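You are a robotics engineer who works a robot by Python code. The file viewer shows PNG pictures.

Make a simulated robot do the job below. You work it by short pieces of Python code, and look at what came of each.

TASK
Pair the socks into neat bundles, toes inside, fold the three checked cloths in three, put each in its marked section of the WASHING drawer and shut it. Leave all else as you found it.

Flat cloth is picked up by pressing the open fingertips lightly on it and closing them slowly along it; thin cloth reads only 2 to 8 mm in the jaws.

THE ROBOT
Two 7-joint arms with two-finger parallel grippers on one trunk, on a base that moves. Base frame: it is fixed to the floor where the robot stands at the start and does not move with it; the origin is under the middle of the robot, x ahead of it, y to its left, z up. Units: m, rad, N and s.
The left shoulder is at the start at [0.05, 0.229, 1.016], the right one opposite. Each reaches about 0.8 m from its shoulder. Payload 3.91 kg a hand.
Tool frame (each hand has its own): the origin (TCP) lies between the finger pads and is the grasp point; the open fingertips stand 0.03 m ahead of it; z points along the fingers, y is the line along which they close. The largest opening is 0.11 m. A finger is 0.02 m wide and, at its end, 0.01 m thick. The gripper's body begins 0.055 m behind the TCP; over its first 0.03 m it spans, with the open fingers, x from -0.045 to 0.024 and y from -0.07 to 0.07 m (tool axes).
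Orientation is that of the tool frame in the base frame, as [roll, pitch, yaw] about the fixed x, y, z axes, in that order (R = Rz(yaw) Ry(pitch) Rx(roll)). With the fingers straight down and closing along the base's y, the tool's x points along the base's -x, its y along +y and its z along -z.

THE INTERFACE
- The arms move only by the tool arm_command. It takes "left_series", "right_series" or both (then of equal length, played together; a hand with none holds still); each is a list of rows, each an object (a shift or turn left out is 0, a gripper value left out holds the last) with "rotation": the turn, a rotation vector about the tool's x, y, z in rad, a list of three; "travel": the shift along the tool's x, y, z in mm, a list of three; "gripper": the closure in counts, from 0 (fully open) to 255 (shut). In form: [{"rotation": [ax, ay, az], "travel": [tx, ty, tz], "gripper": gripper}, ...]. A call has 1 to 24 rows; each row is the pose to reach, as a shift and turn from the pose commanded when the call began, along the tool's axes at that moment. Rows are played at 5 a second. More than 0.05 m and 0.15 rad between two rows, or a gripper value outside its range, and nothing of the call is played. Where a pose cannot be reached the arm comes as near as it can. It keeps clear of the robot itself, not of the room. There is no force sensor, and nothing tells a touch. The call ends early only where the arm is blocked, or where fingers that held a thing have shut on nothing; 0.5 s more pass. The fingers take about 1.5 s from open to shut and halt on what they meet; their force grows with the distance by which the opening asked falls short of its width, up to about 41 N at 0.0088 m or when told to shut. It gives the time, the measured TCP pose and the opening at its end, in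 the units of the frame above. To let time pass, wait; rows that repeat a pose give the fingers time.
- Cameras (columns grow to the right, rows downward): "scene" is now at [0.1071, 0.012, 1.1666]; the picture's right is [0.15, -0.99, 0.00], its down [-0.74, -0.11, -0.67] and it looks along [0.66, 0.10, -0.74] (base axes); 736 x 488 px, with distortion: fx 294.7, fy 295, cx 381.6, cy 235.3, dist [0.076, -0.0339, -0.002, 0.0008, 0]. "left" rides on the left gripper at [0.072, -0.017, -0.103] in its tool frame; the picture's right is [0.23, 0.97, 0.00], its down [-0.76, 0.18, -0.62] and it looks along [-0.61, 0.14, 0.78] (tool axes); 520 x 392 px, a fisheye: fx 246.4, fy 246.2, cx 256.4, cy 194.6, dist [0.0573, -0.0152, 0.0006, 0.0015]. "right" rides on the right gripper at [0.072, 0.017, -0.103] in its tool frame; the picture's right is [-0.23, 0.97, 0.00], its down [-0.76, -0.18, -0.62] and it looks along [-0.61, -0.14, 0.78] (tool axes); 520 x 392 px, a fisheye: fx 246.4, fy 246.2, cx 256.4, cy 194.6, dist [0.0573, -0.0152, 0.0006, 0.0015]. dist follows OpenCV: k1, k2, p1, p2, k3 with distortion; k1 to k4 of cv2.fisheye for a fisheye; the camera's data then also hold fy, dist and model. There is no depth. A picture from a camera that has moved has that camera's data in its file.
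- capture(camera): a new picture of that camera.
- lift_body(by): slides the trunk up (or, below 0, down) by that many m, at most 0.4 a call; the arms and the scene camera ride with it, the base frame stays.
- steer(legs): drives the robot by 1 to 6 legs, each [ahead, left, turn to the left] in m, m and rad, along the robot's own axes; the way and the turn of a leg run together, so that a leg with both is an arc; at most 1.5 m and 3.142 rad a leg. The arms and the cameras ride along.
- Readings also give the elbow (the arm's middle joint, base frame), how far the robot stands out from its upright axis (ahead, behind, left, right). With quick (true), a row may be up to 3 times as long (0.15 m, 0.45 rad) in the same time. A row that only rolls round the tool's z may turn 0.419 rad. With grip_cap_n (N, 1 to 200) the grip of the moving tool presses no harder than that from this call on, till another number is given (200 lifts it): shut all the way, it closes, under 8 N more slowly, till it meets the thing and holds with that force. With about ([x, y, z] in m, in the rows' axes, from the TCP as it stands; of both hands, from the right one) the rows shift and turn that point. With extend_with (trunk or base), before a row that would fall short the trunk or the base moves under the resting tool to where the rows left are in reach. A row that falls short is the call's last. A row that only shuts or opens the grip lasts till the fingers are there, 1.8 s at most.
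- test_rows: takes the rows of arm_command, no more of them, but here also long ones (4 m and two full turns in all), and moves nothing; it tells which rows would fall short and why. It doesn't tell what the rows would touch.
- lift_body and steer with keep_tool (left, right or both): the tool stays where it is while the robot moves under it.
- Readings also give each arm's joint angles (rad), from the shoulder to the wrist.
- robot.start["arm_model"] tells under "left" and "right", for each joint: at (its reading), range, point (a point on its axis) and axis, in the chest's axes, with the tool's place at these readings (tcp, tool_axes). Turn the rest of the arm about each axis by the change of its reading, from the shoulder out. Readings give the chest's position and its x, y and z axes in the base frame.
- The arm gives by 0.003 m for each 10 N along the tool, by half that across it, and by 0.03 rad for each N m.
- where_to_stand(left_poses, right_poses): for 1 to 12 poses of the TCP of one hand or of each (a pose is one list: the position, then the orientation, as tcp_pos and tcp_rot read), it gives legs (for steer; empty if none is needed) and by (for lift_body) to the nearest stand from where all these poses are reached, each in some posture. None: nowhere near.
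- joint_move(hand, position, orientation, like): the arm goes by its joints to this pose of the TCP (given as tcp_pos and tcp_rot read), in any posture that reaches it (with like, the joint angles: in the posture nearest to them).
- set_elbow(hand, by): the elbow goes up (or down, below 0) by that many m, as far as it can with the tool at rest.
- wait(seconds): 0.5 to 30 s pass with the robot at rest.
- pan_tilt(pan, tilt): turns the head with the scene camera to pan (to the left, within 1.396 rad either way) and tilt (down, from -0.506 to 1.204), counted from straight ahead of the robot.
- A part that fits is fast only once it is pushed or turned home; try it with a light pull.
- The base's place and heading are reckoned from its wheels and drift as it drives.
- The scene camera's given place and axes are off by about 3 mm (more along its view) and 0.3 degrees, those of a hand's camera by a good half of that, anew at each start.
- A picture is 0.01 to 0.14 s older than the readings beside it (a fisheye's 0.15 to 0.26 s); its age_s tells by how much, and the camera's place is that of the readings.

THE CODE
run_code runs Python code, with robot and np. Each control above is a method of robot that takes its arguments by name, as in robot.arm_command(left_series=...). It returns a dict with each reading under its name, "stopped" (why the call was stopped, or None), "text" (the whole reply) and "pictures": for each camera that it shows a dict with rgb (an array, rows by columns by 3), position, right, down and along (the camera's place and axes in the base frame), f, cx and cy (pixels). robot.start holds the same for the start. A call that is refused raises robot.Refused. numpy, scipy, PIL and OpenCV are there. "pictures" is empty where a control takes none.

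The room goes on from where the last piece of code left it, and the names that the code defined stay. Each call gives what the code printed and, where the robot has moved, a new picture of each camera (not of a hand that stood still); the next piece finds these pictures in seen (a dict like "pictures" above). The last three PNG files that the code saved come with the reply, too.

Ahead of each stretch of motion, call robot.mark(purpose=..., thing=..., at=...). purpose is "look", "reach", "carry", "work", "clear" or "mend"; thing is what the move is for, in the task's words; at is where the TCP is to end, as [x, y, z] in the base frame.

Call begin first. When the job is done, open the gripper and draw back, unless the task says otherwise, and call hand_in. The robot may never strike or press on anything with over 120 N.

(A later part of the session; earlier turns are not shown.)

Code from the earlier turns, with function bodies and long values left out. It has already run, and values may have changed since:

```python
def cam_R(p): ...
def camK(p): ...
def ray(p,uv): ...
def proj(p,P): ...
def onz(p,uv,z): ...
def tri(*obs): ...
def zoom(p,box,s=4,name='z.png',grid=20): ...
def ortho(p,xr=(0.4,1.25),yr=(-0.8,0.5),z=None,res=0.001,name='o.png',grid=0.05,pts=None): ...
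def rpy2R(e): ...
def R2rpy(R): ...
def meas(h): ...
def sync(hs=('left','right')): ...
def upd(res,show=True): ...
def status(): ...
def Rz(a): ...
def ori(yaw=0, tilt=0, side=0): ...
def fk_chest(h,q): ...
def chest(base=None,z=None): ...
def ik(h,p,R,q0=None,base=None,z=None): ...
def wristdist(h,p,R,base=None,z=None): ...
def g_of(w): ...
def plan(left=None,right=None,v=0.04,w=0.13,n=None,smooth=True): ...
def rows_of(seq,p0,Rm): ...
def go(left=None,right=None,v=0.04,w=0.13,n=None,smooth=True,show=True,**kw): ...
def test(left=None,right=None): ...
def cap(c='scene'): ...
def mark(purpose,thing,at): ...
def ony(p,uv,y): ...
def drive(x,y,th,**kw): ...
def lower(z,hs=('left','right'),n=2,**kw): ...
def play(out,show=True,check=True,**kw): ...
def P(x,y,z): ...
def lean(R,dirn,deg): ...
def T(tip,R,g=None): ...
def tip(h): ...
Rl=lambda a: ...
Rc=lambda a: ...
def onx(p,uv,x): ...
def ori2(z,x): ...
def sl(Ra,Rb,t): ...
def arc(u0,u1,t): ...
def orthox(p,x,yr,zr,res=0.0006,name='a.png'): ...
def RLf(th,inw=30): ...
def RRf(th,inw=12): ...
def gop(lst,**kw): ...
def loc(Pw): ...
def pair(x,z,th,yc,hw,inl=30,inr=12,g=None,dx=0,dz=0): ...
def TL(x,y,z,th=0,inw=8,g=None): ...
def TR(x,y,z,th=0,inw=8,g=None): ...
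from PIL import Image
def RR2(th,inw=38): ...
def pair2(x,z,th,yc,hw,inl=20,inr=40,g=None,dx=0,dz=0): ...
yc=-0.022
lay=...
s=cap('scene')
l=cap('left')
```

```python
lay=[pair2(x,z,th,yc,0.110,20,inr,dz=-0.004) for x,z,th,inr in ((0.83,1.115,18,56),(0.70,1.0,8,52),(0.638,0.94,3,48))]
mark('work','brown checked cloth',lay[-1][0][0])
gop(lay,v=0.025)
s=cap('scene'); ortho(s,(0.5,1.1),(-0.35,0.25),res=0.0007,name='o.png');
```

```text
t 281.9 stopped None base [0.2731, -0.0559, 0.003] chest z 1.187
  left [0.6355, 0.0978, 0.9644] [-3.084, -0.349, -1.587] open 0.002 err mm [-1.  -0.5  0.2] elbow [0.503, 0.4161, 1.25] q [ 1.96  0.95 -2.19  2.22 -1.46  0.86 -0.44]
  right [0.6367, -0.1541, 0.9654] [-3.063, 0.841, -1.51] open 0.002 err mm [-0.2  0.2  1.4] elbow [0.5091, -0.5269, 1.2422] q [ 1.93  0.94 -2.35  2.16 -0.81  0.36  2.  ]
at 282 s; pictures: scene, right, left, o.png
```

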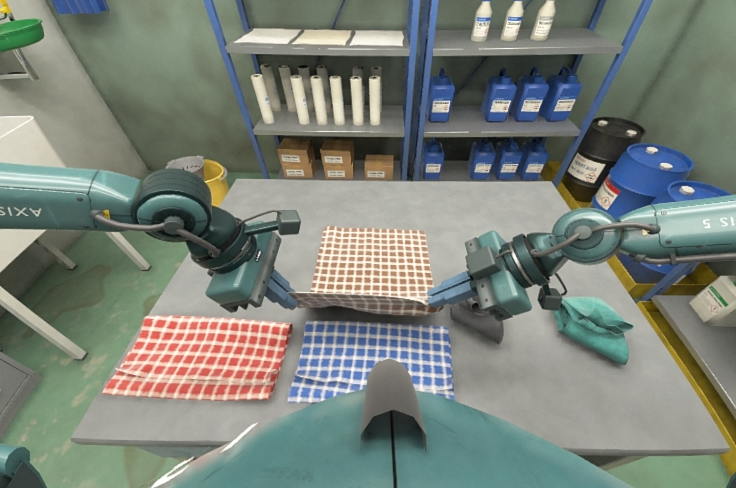

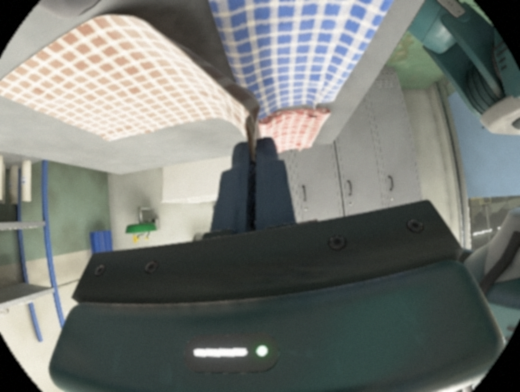

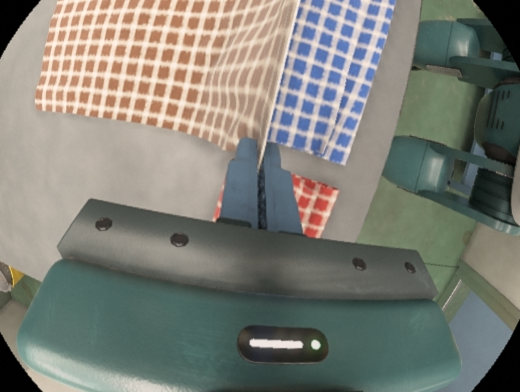

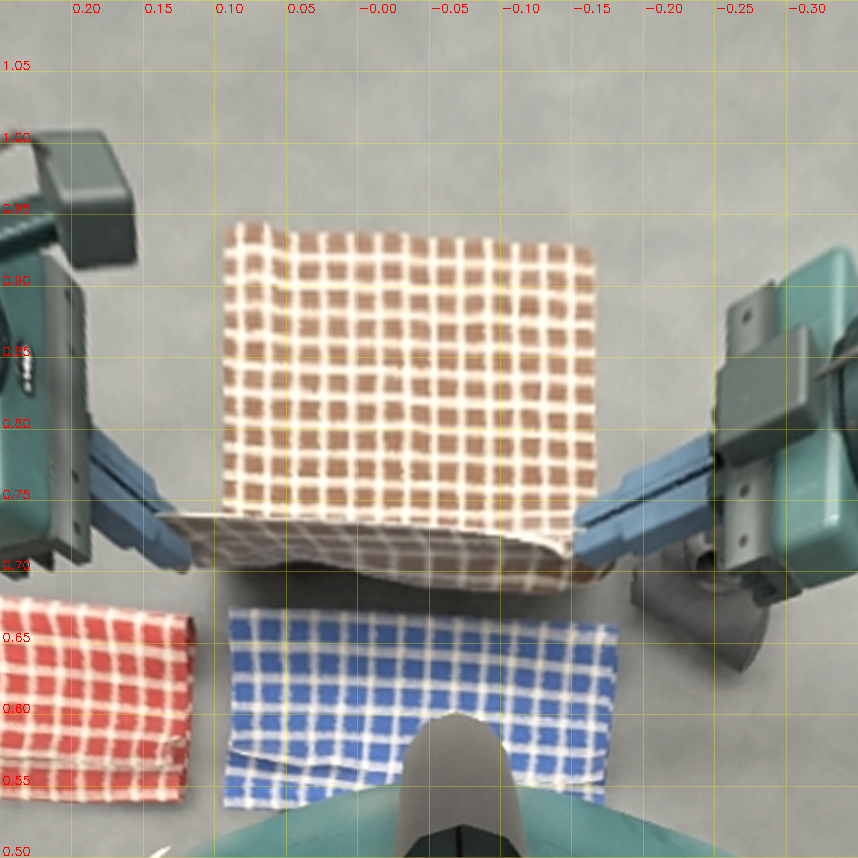

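```python
yc=-0.030
lay=[pair2(x,z,th,yc,0.110,inl,inr,dz=dz) for x,z,th,inl,inr,dz in ((0.675,0.92,-5,18,45,-0.004),(0.728,0.897,-18,16,41,-0.003),(0.760,0.866,-30,14,37,-0.001),(0.772,0.842,-35,12,35,0.001))]
mark('work','brown checked cloth',lay[-1][0][0])
gop(lay,v=0.022)
s=cap('scene'); ortho(s,(0.55,1.05),(-0.3,0.2),res=0.0006,name='o.png');
```

```text
t 284.8 stopped None base [0.273, -0.0559, 0.003] chest z 1.1871
  left [0.7886, 0.0861, 0.8668] [2.524, -0.175, -1.452] open 0.002 err mm [-0.2 -0.1 -0.2] elbow [0.624, 0.201, 1.125] q [ 1.4   0.15 -2.02  0.51 -0.84  1.7  -1.22]
  right [0.785, -0.1569, 0.8623] [2.436, 0.496, -1.955] open 0.002 err mm [-1.1  0.3  1.2] elbow [0.619, -0.3491, 1.1279] q [ 1.41  0.26 -2.14  0.7  -0.38  1.44  1.88]
at 285 s; pictures: scene, right, left, o.png
```

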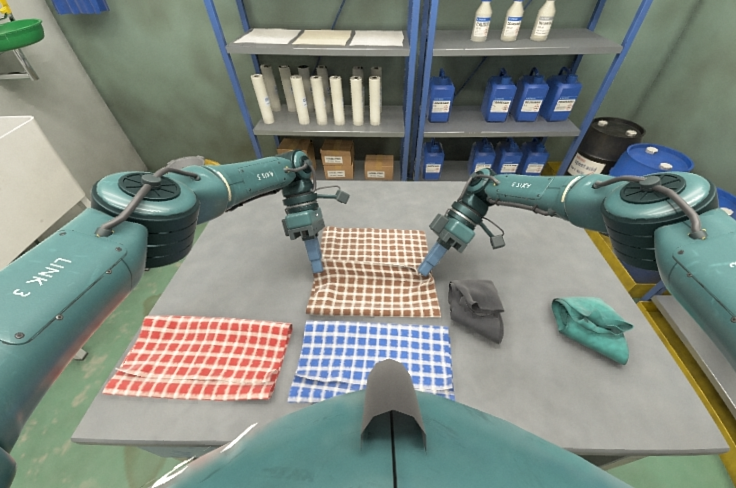

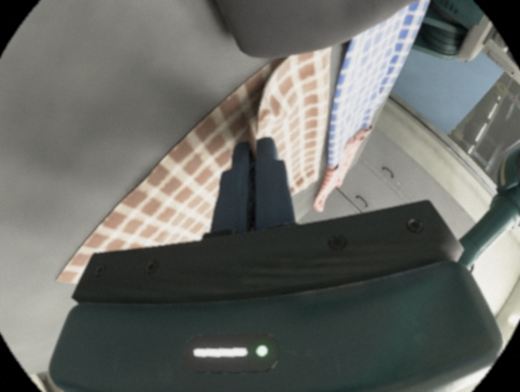

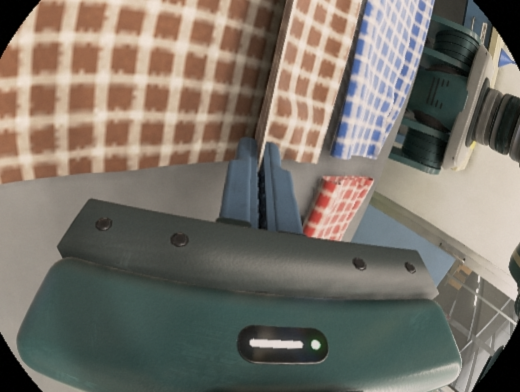

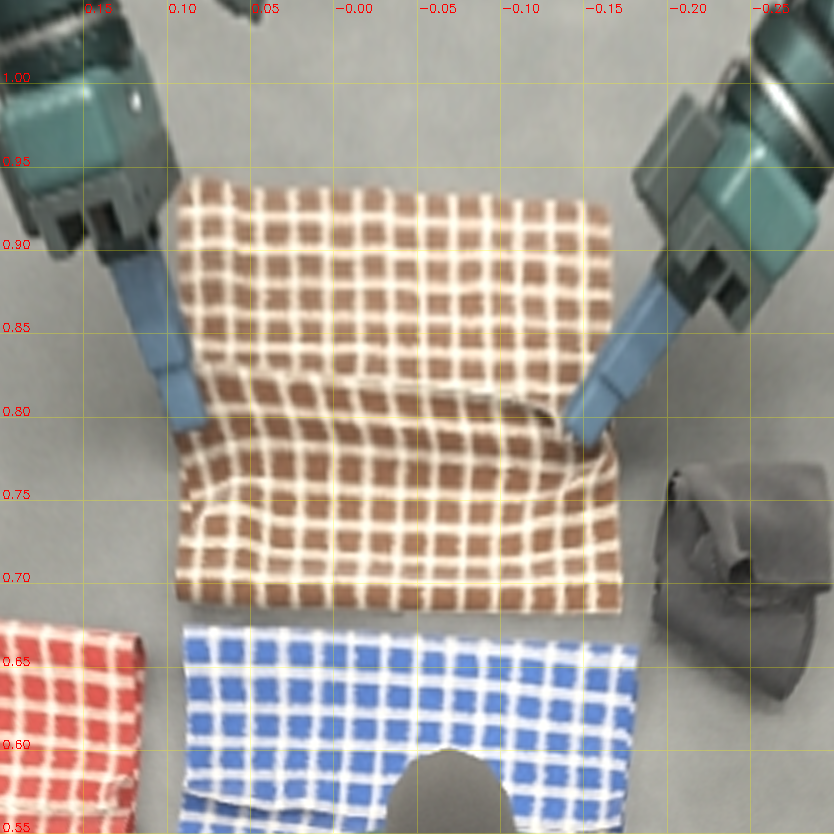

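```python
g=g_of(0.028)
lay=[pair2(x,z,th,yc,0.110,inl,inr,g=g,dz=dz) for x,z,th,inl,inr,dz in ((0.782,0.842,-30,12,33,0.0),(0.803,0.836,-18,10,26,-0.001),(0.835,0.835,-10,10,22,-0.001))]
WL=[a for a,b in lay]+[T((0.865,0.08,0.875),ori(105,-14),g),T((0.895,0.075,0.885),ori(125,-17),g)]
WR=[b for a,b in lay]+[T((0.855,-0.145,0.885),ori(-245,8),g),T((0.87,-0.148,0.905),ori(-190,-12),g)]
WL+=[T((0.905,0.072,0.872),ori(125,-17),g)]; WR+=[T((0.895,-0.146,0.872),ori(-125,-17),g)]
test(WL,WR)
test([T((0.922,0.075,0.8175),ori(125,-17))],None); 
mark('clear','brown checked cloth',WL[3][0])
go(WL[:4],WR[:4],v=[0.02,0.015,0.015,0.03],n=[3,0,0,0])
s=cap('scene'); ortho(s,(0.55,1.05),(-0.3,0.2),res=0.0006,name='o.png');
```

```text
every row is in reach
every row is in reach
t 288.3 stopped None base [0.2731, -0.0559, 0.003] chest z 1.1833
  left [0.8621, 0.0876, 0.9042] [-3.14, -0.246, -1.306] open 0.0277 err mm [-1.   0.6  0.1] elbow [0.612, 0.2781, 1.201] q [ 1.66  0.4  -2.11  1.11 -1.06  0.98 -0.78]
  right [0.8557, -0.1481, 0.9155] [3.138, 0.137, -1.136] open 0.0284 err mm [-1.1  0.7  0.8] elbow [0.6288, -0.3201, 1.21] q [ 1.7   0.16 -2.21  0.92 -0.92  1.16  1.7 ]
at 288 s; pictures: scene, right, left, o.png
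```

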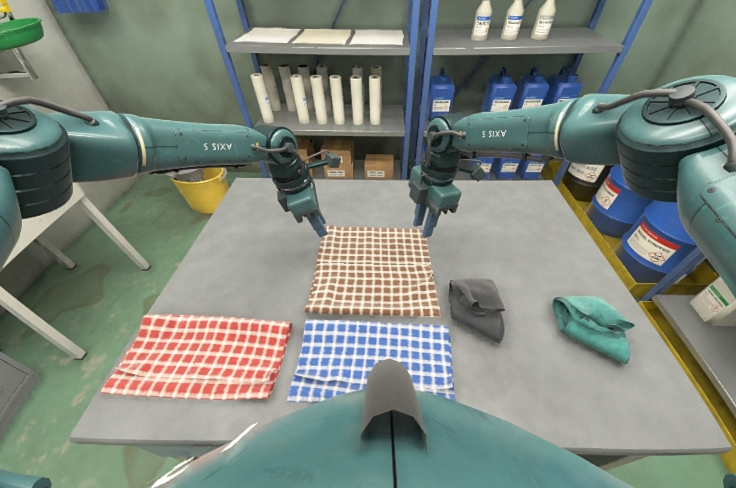

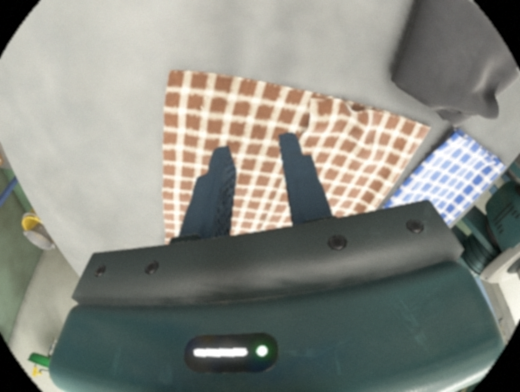

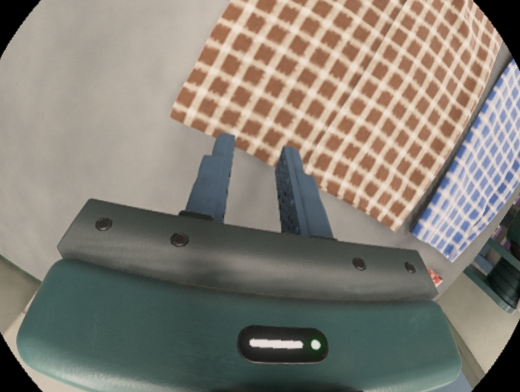

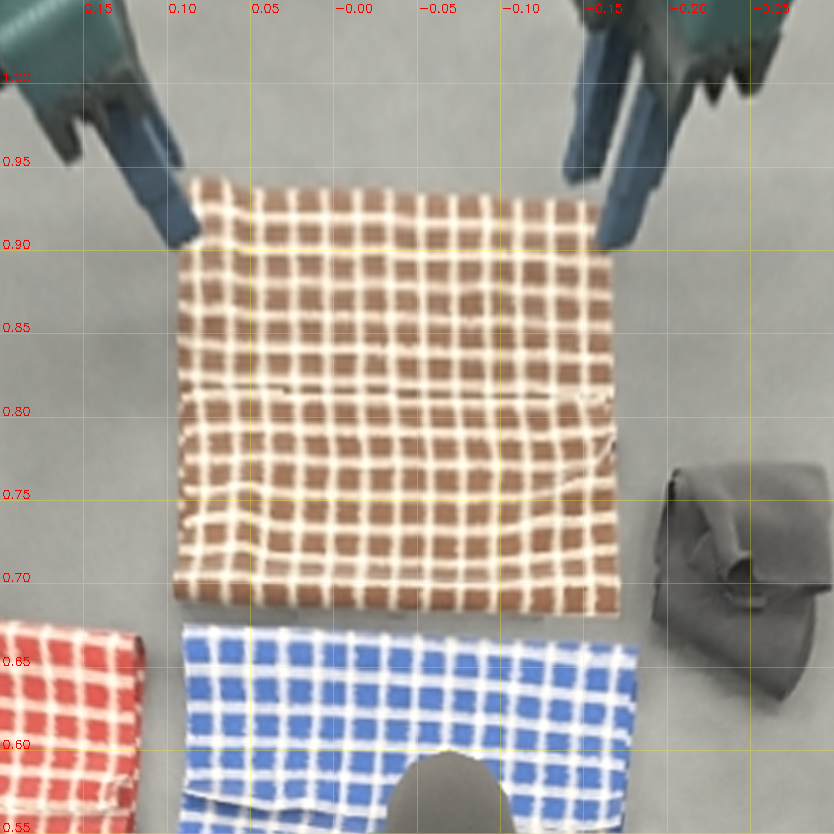

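```python
WL2=[T((0.885,0.078,0.875),ori(115,-15),g),T((0.912,0.074,0.85),ori(125,-17),g)]
WR2=[T((0.872,-0.148,0.89),ori(-185,-12),g),T((0.902,-0.147,0.85),ori(-125,-17),g)]
mark('reach','brown checked cloth',WL2[-1][0])
go(WL2,WR2,v=0.03,w=0.145)
l=cap('left'); r=cap('right')
a=ortho(l,(0.86,0.98),(0.02,0.14),res=0.0002,name=None,grid=0.01); b=ortho(r,(0.86,0.98),(-0.21,-0.09),res=0.0002,name=None,grid=0.01)
Image.fromarray(np.hstack([a[:600,:600],b[:600,:600]])).save('a.png')
```

```text
t 292.7 stopped None base [0.2731, -0.0559, 0.001] chest z 1.1882
  left [0.9068, 0.0815, 0.8784] [-3.141, -0.3, -0.963] open 0.0277 err mm [-0.2  0.3 -0.3] elbow [0.622, 0.2449, 1.1739] q [ 1.56  0.29 -2.11  0.87 -1.04  0.9  -0.55]
  right [0.896, -0.1537, 0.8806] [3.14, -0.295, 0.962] open 0.0284 err mm [-1.   0.5  1.9] elbow [0.6243, -0.3501, 1.161] q [ 1.51  0.27 -1.95  0.92 -1.26  0.94 -0.39]
at 293 s; pictures: scene, right, left, a.png
```

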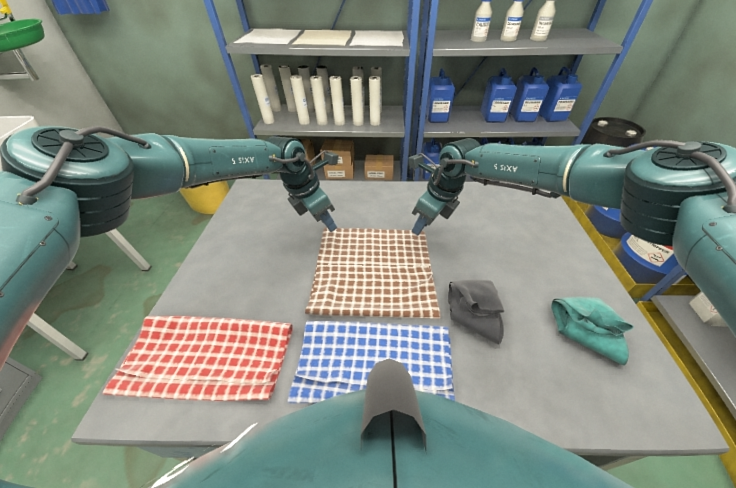

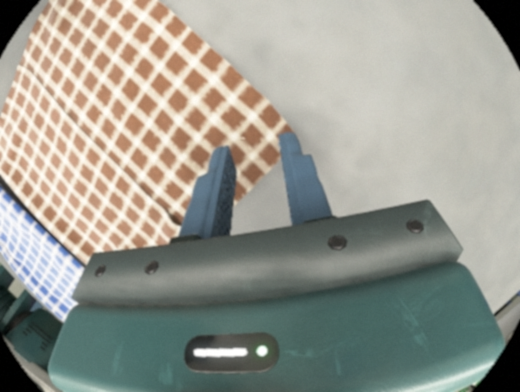

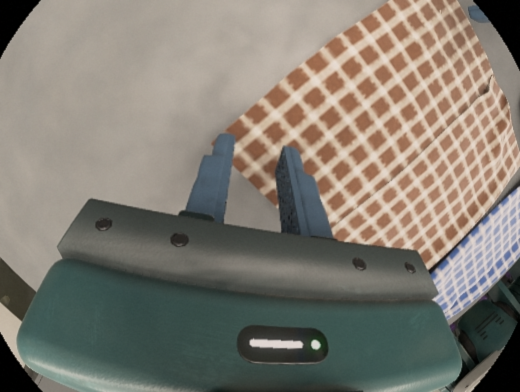

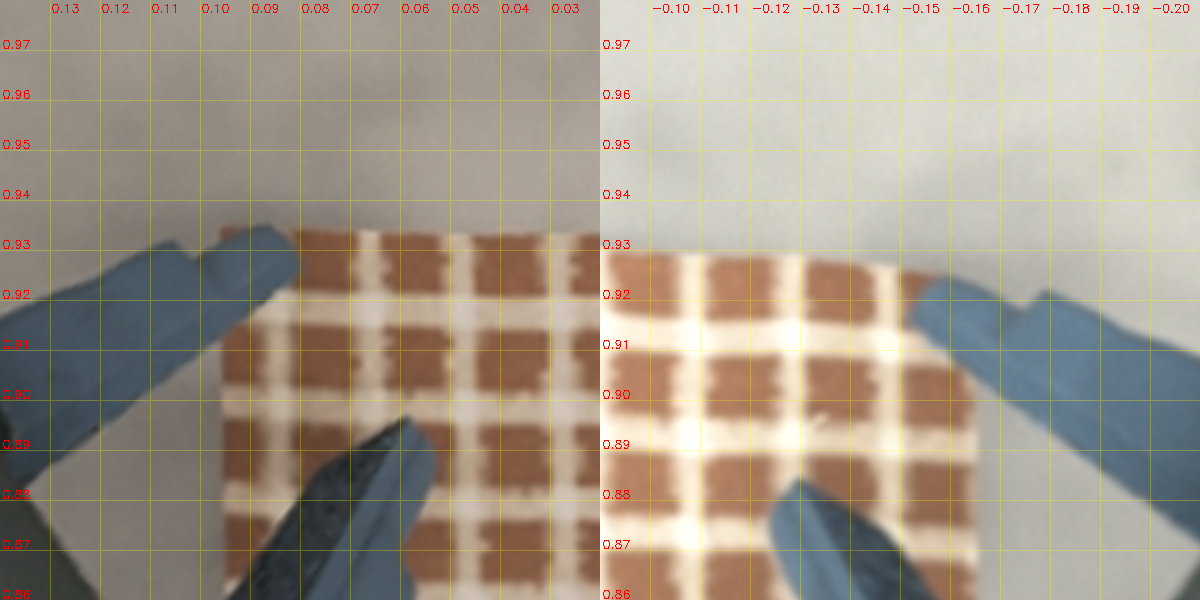

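```python
Rl,Rr=ori(125,-17),ori(-125,-17)
pL=np.array([0.918,0.071,0.818]); pR=np.array([0.9077,-0.1406,0.8178])
mark('reach','brown checked cloth',pL+[0,0,0.03])
go([T(pL+[0,0,0.008],Rl),T(pL,Rl)],[T(pR+[0,0,0.008],Rr),T(pR,Rr)],v=[0.015,0.004])
l=cap('left'); r=cap('right')
Image.fromarray(np.hstack([zoom(l,(190,90,330,210),4,None),zoom(r,(190,90,330,210),4,None)])).save('a.png')
```

```text
t 293.9 stopped None base [0.2731, -0.0559, 0.003] chest z 1.1882
  left [0.9125, 0.0783, 0.8482] [-3.14, -0.302, -0.964] open 0.0277 err mm [-0.5  0.1  1.5] elbow [0.624, 0.2271, 1.147] q [ 1.47  0.23 -2.09  0.73 -1.03  0.89 -0.62]
  right [0.9024, -0.1478, 0.8502] [3.14, -0.297, 0.962] open 0.0284 err mm [-0.3 -0.   3.7] elbow [0.6238, -0.3299, 1.1381] q [ 1.43  0.2  -1.93  0.79 -1.25  0.92 -0.45]
at 294 s; pictures: scene, right, left, a.png
```

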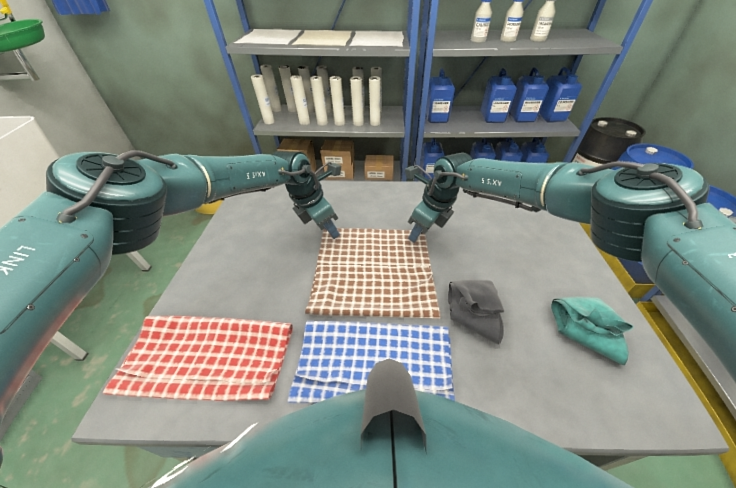

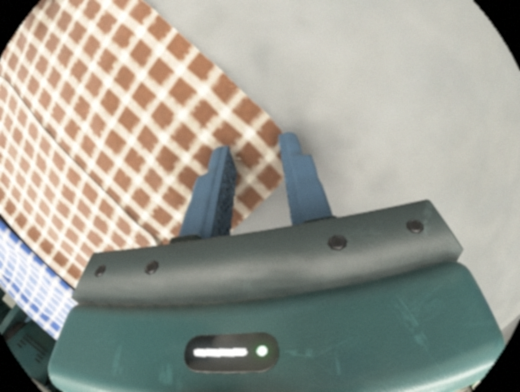

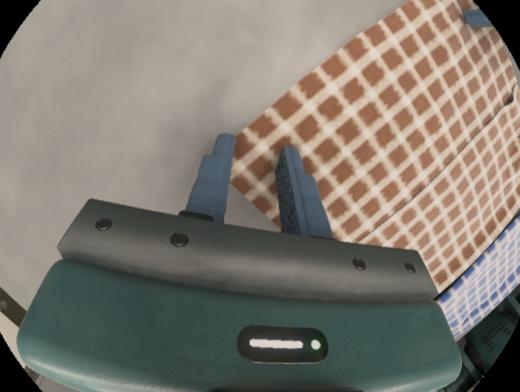

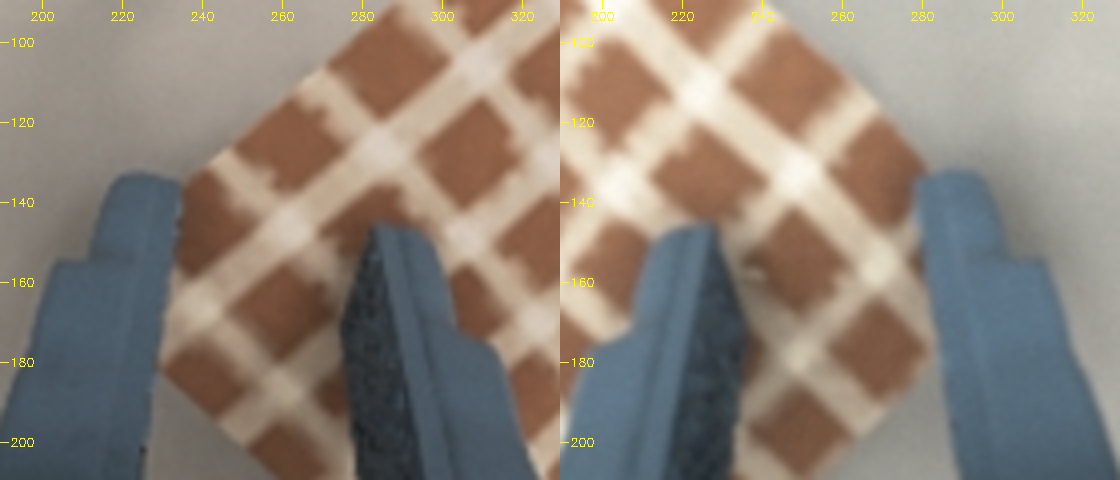

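```python
uL=np.array([0.819,0.574,0]); uR=np.array([0.819,-0.574,0])
qL=pL-[0,0,0.001]; qR=pR-[0,0,0.001]
mark('work','brown checked cloth',qL+[0,0,0.06])
go([T(qL,Rl),T(qL-0.010*uL,Rl,255),T(qL-0.010*uL,Rl,255),T(qL-0.010*uL+[-0.008,0,0.03],Rl)],
   [T(qR,Rr),T(qR-0.010*uR,Rr,255),T(qR-0.010*uR,Rr,255),T(qR-0.010*uR+[-0.008,0,0.03],Rr)],n=[1,6,1,2],smooth=False)
l=cap('left'); r=cap('right'); s=cap('scene')
Image.fromarray(np.hstack([zoom(l,(190,70,330,210),4,None),zoom(r,(190,70,330,210),4,None)])).save('a.png')
zoom(s,(290,190,460,330),6,'b.png');
```

```text
t 297.1 stopped None base [0.2731, -0.0559, 0.003] chest z 1.1881
  left [0.8959, 0.0725, 0.8761] [-3.14, -0.298, -0.962] open 0.0 err mm [-0.9  0.1  0.4] elbow [0.6211, 0.2488, 1.1789] q [ 1.57  0.3  -2.12  0.95 -1.08  0.86 -0.48]
  right [0.8859, -0.1421, 0.8767] [3.142, -0.302, 0.96] open 0.002 err mm [-0.6 -0.1  1.2] elbow [0.6229, -0.352, 1.1621] q [ 1.51  0.28 -1.96  0.98 -1.29  0.92 -0.32]
at 297 s; pictures: scene, right, left, a.png, b.png
```

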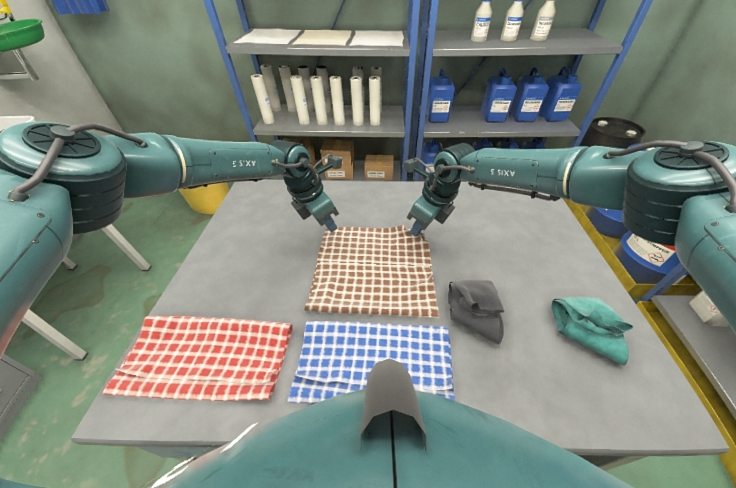

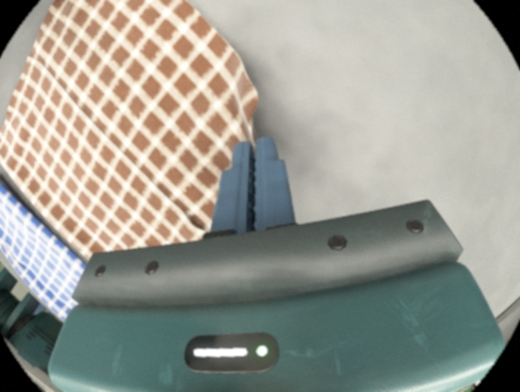

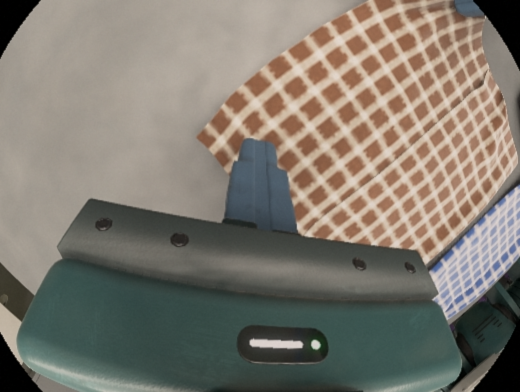

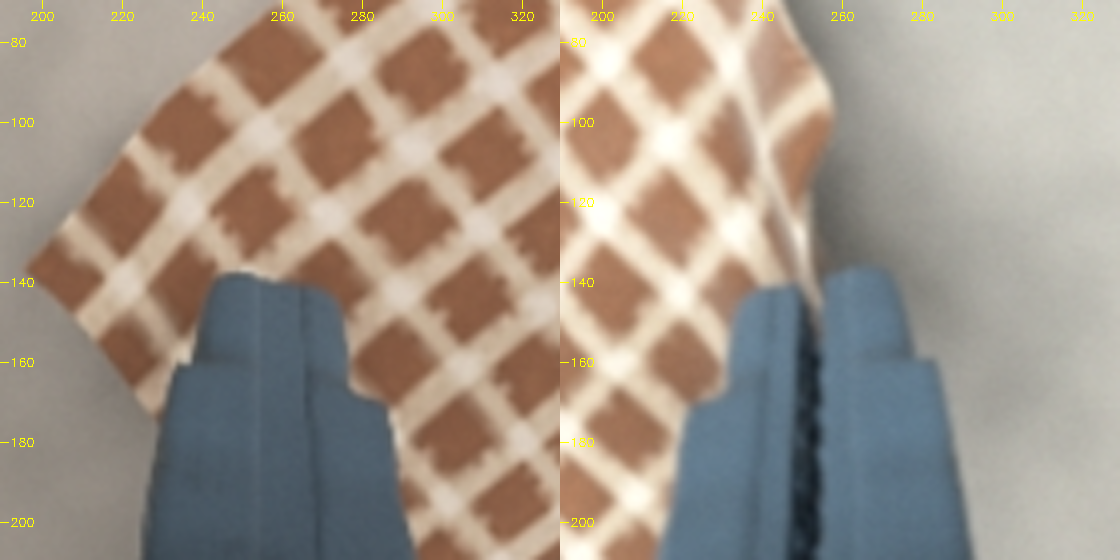

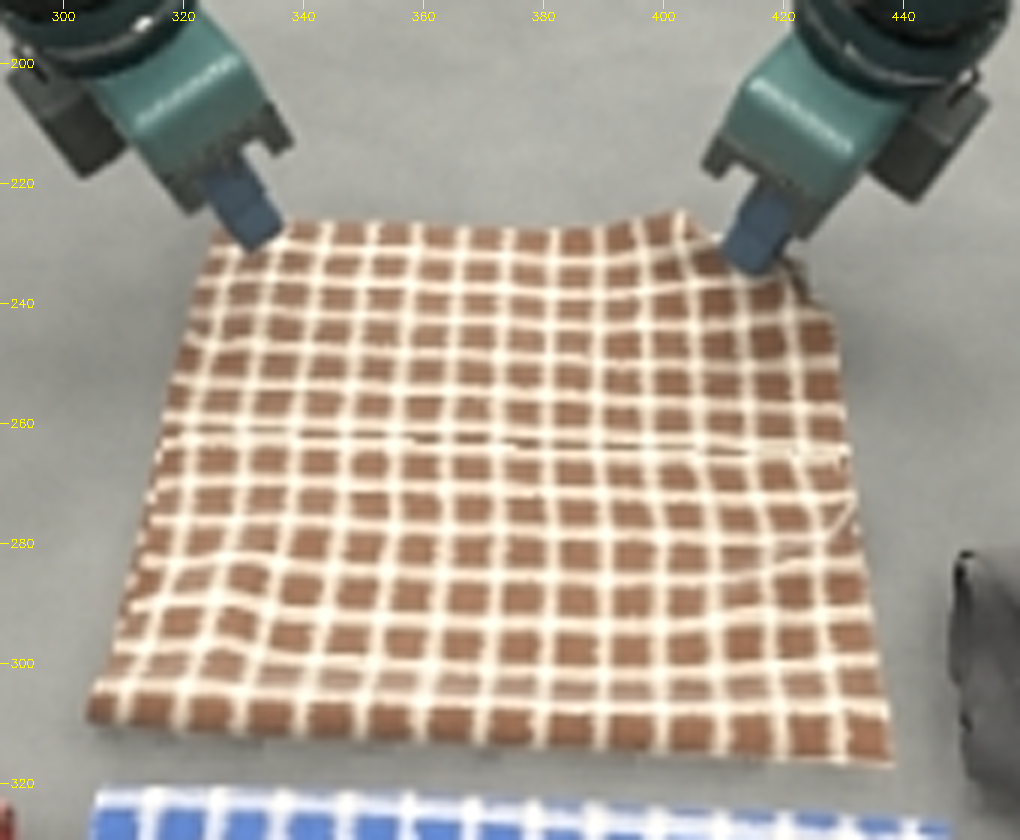

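```python
print(onz(l,(196,137),0.82), tri((l,(196,137)),(s,(325,227.5))))
ortho(l,(0.86,0.98),(0.02,0.14),res=0.0002,name='a.png',grid=0.01);
```

```text
[[0.93471847 0.09071973 0.82      ]] (array([0.9347, 0.0892, 0.8237]), [0.0006, 0.0006])
at 297 s; pictures: a.png
```

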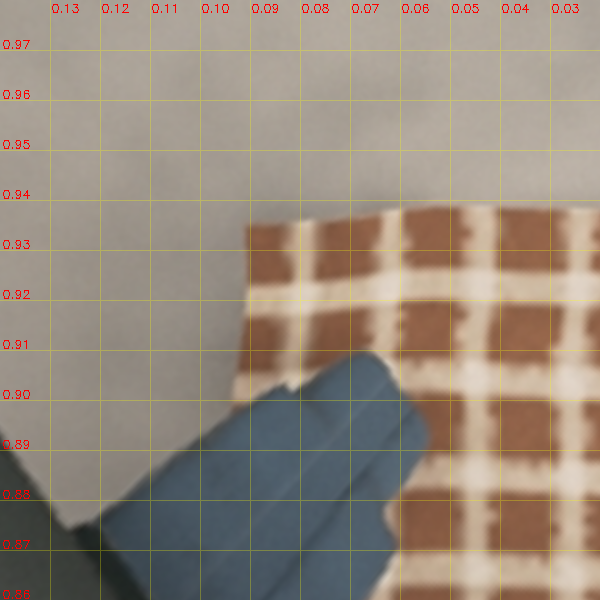

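```python
Rl=ori(125,-14); g=g_of(0.034)
pL=np.array([0.9137,0.062,0.8155])
mark('mend','brown checked cloth',pL+[0,0,0.03])
go([T(pL+[-0.003,0,0.022],Rl,g),T(pL+[0,0,0.007],Rl),T(pL,Rl)],v=[0.015,0.015,0.004],n=[3,0,0])
go([T(pL-0.011*uL,Rl,255),T(pL-0.011*uL,Rl,255),T(pL-0.011*uL+[-0.008,0.002,0.031],Rl)],n=[7,1,2],smooth=False)
l=cap('left'); s=cap('scene')
zoom(l,(190,70,330,210),4,'a.png')
zoom(s,(290,190,460,330),6,'b.png');
```

```text
t 298.8 stopped None base [0.2731, -0.0559, 0.003] chest z 1.1882
  left [0.9094, 0.0684, 0.8481] [-3.14, -0.252, -0.962] open 0.0337 err mm [-0.1  0.5  3.5] elbow [0.6259, 0.2129, 1.147] q [ 1.47  0.19 -2.1   0.7  -1.05  0.94 -0.58]
  right [0.8857, -0.1421, 0.877] [3.14, -0.304, 0.96] open 0.002 err mm [-0.8 -0.1  1.5] elbow [0.6229, -0.352, 1.1621] q [ 1.51  0.28 -1.96  0.98 -1.29  0.92 -0.32]
t 301.3 stopped None base [0.2731, -0.0559, 0.001] chest z 1.1873
  left [0.8917, 0.0639, 0.876] [3.14, -0.245, -0.96] open 0.002 err mm [-0.8  0.3  0.4] elbow [0.6249, 0.233, 1.184] q [ 1.6   0.25 -2.18  0.92 -1.04  0.9  -0.46]
  right [0.886, -0.142, 0.8766] [3.142, -0.304, 0.958] open 0.002 err mm [-0.5  0.   1.1] elbow [0.6229, -0.352, 1.1621] q [ 1.51  0.28 -1.96  0.99 -1.29  0.92 -0.32]
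at 301 s; pictures: scene, left, a.png, b.png
```

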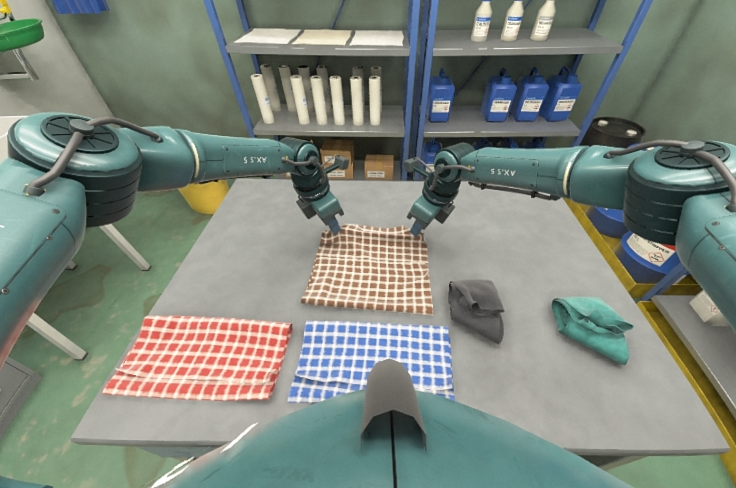

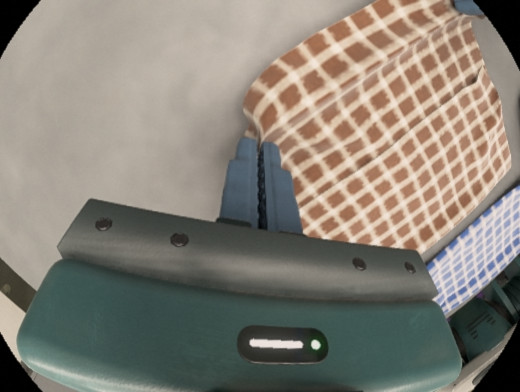

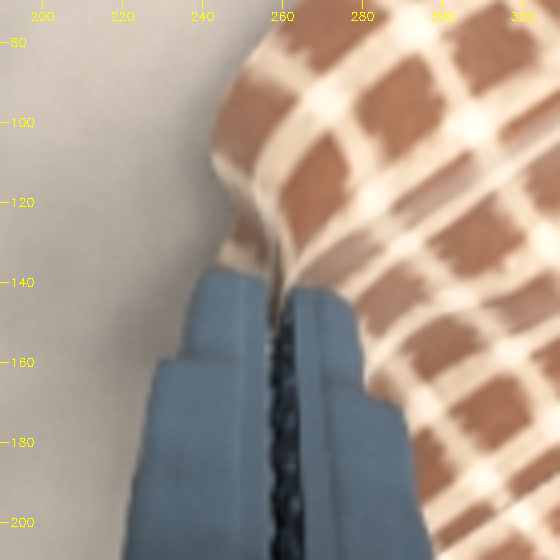

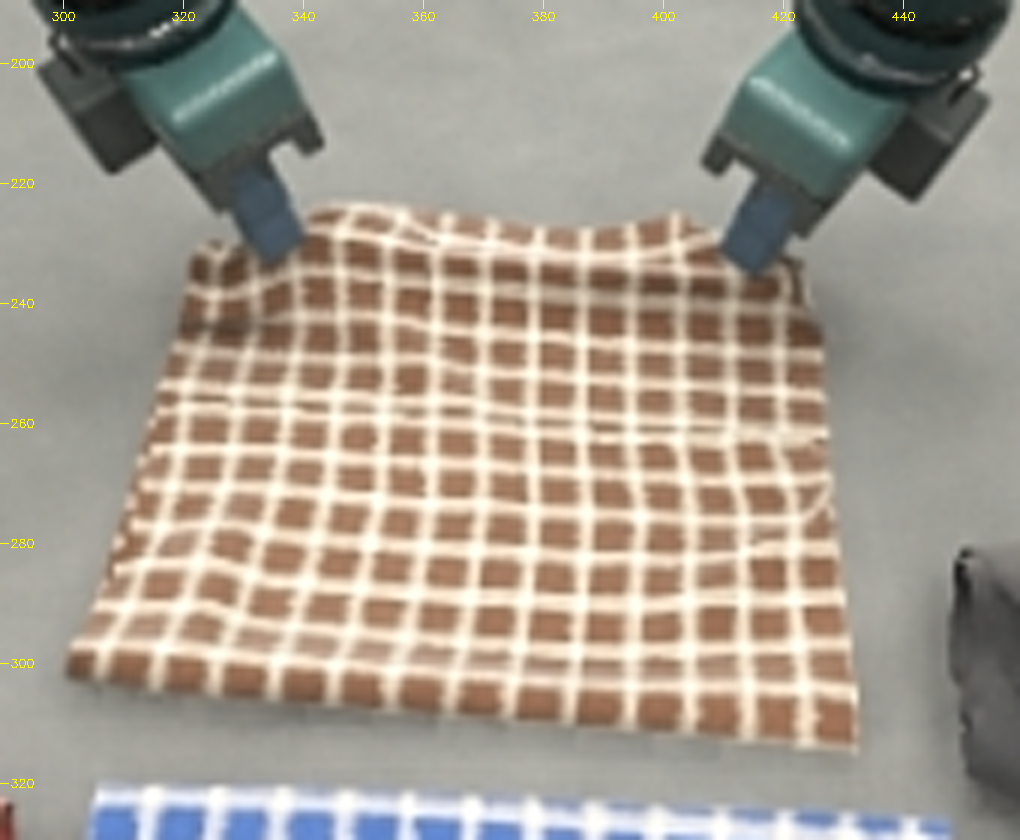

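```python
ortho(s,(0.6,1.0),(-0.25,0.2),z=0.823,res=0.0005,name='o.png',grid=0.025); print(tip('left'),tip('right'))
```

```text
[0.896691 0.057686 0.8465  ] [ 0.89151 -0.13486  0.8468 ]
at 301 s; pictures: o.png
```

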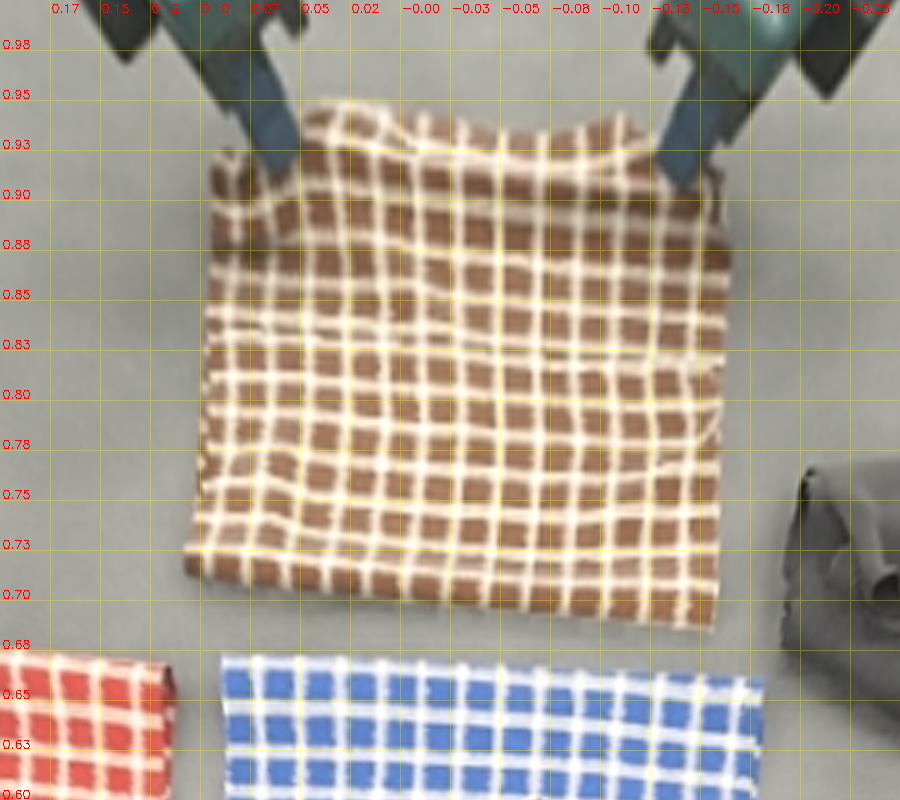

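```python
a0=np.radians(-4.5); O=np.array([0.6985,-0.0245,0]); es=np.array([np.cos(a0),np.sin(a0),0]); et=np.array([-es[1],es[0],0])
def cp(s_,t_,z): return O+s_*es+t_*et+[0,0,z]
def Zd(d): return Rz(np.radians(d))
path=((0.172,0.879,12,0,22,20),(0.135,0.893,0,8,32,26),(0.092,0.878,-8,18,32,23),(0.064,0.846,-14,25,30,20))
WL=[T(cp(s_,0.097,z),Zd(-4.5+dy)@RLf(th,il)) for s_,z,dy,th,il,ir in path]
WR=[T(cp(s_+0.003,-0.095,z),Zd(-4.5-dy)@RRf(th,ir)) for s_,z,dy,th,il,ir in path]
mark('work','brown checked cloth',WL[-1][0])
go(WL,WR,v=0.018)
s=cap('scene'); ortho(s,(0.6,1.0),(-0.25,0.2),z=0.823,res=0.0005,name='o.png',grid=0.025);
```

```text
t 304.2 stopped None base [0.2731, -0.0559, 0.001] chest z 1.1878
  left [0.764, 0.0847, 0.8691] [-2.648, -0.473, -2.133] open 0.002 err mm [-0.3 -0.2 -0.4] elbow [0.541, 0.3891, 1.1547] q [ 1.46  0.83 -1.96  1.66 -1.21  0.53 -1.5 ]
  right [0.7476, -0.1356, 0.8727] [2.681, -0.319, 1.892] open 0.002 err mm [-0.2  1.   1.2] elbow [0.5811, -0.4558, 1.178] q [ 1.57  0.64 -2.08  1.84 -2.06  0.58 -0.33]
at 304 s; pictures: scene, right, left, o.png
```

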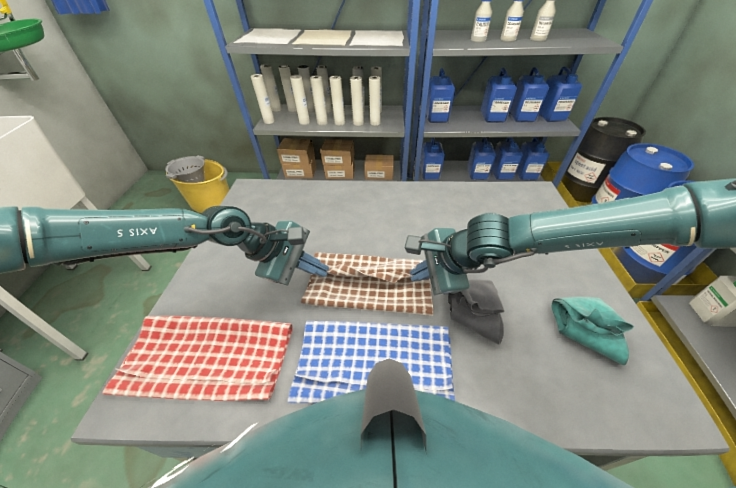

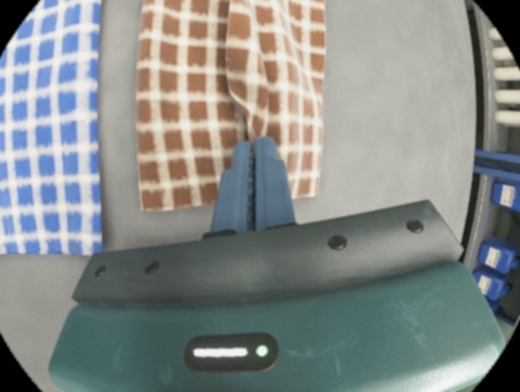

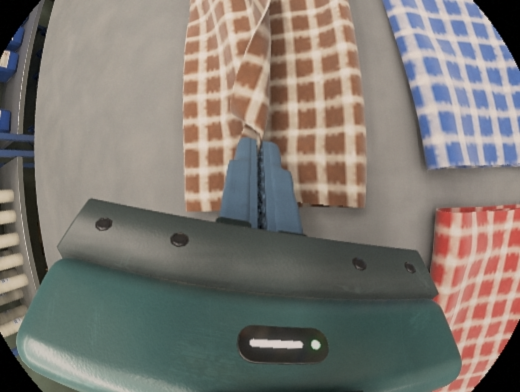

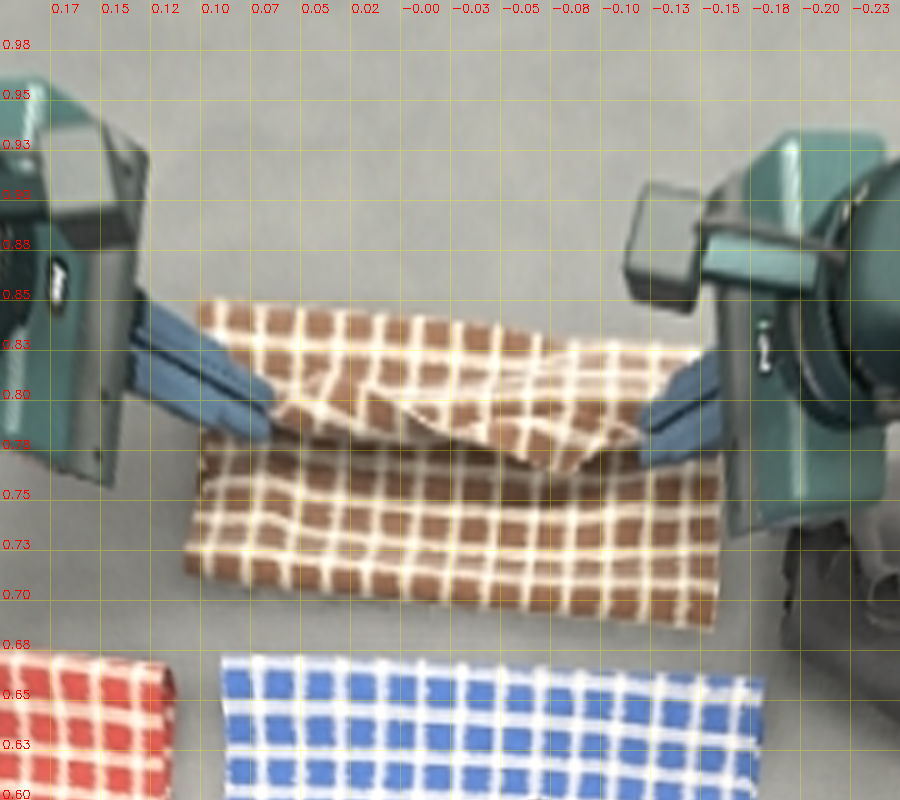

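```python
l=cap('left'); r=cap('right')
Image.fromarray(np.hstack([zoom(l,(170,0,330,220),4,None),zoom(r,(180,0,340,220),4,None)])).save('a.png')
zoom(s,(290,230,460,330),7,'b.png');
```

```text
at 304 s; pictures: a.png, b.png
```

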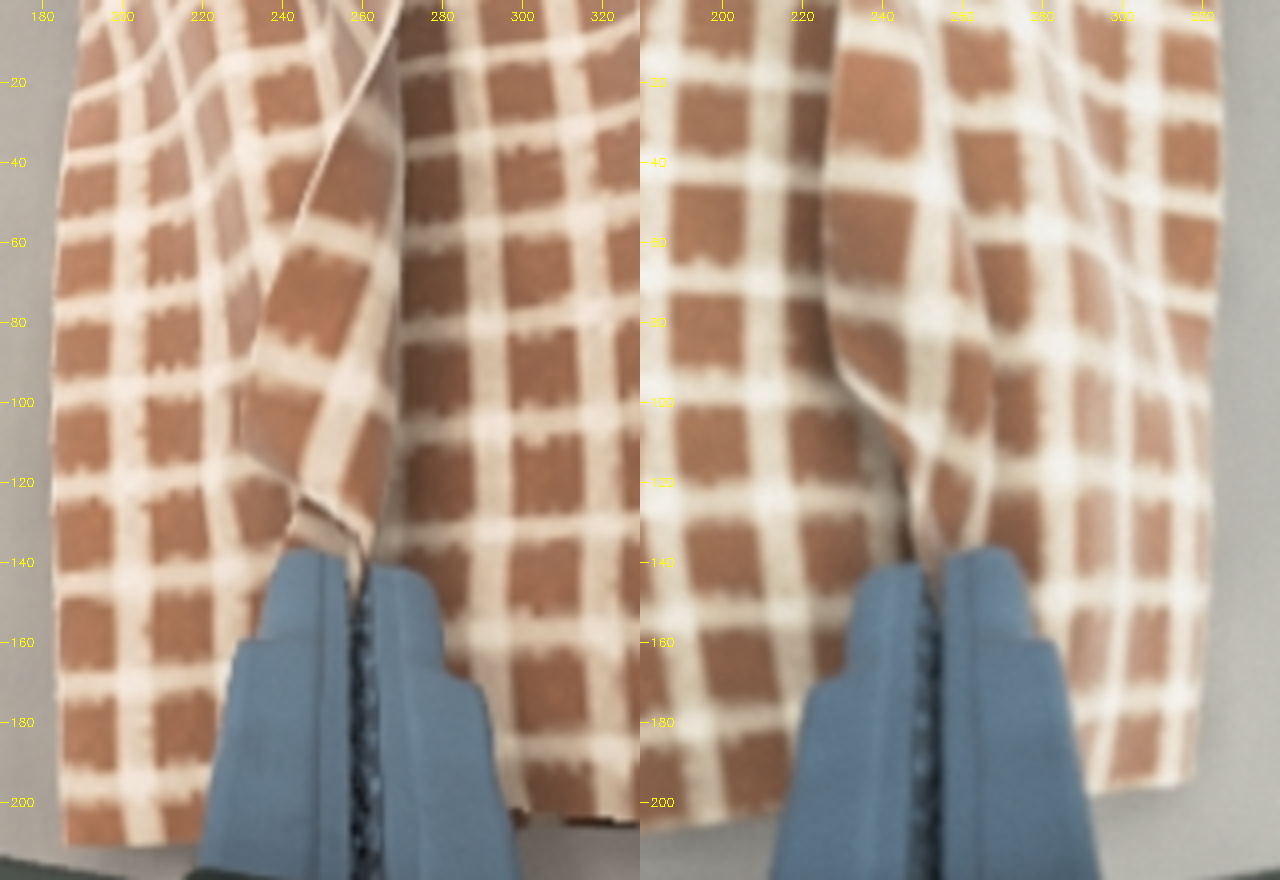

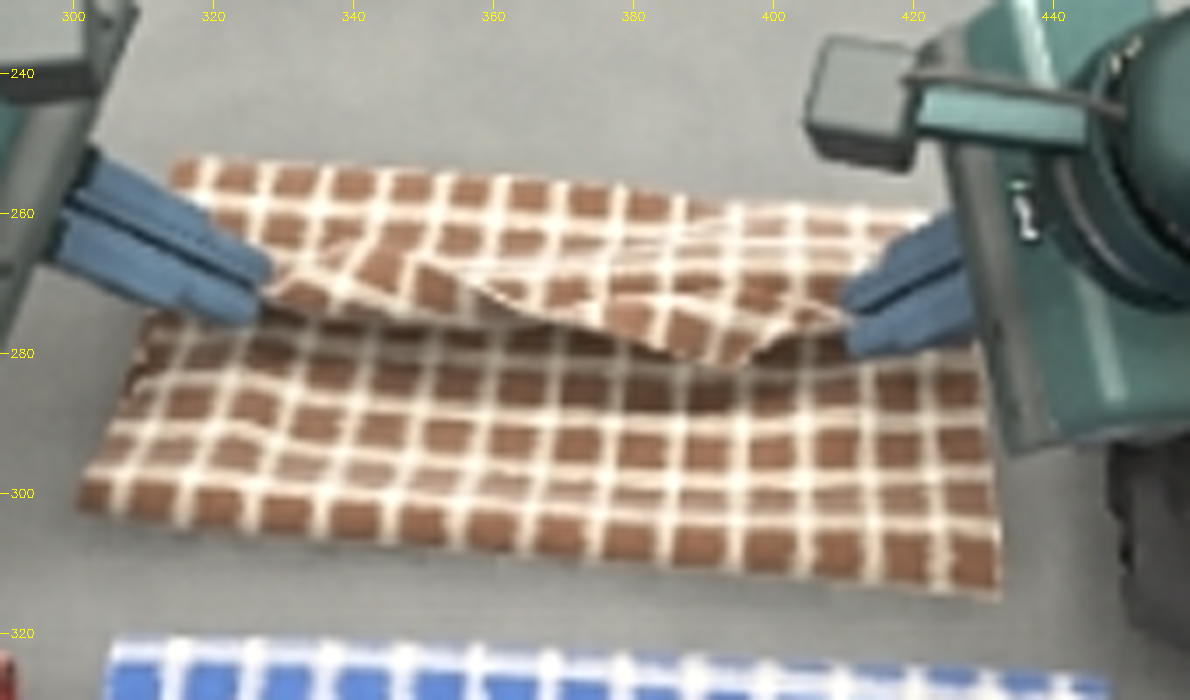

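```python
g=g_of(0.05)
path=((0.072,0.847,0.099,-8,15,20,14),(0.078,0.841,0.104,0,2,10,8),(0.066,0.832,0.106,0,-4,8,8),(-0.002,0.832,0.108,0,-4,8,8),(-0.012,0.875,0.108,0,-2,8,8))
WL=[T(cp(s_,t_+0.002,z),Zd(-4.5+dy)@RLf(th,il),g) for s_,z,t_,dy,th,il,ir in path]
WR=[T(cp(s_,-t_,z),Zd(-4.5-dy)@RRf(th,ir),g) for s_,z,t_,dy,th,il,ir in path]
mark('work','brown checked cloth',WL[-1][0])
go(WL,WR,v=[0.02,0.02,0.015,0.015,0.03],n=[3,0,0,0,0])
s=cap('scene'); ortho(s,(0.6,1.0),(-0.25,0.2),z=0.823,res=0.0005,name='o.png',grid=0.025);
```

```text
t 307.5 stopped None base [0.273, -0.0559, 0.001] chest z 1.1872
  left [0.6954, 0.0908, 0.905] [3.106, -0.141, -1.643] open 0.0495 err mm [-1.1  0.6  0.3] elbow [0.5731, 0.3471, 1.2341] q [ 1.8   0.65 -2.18  1.85 -1.39  0.97 -0.58]
  right [0.6779, -0.1351, 0.9058] [-3.107, -0.143, 1.487] open 0.0498 err mm [-0.9  0.4  1.1] elbow [0.598, -0.4238, 1.215] q [ 1.7   0.52 -2.04  1.88 -1.51  1.02 -0.19]
at 307 s; pictures: scene, right, left, o.png
```

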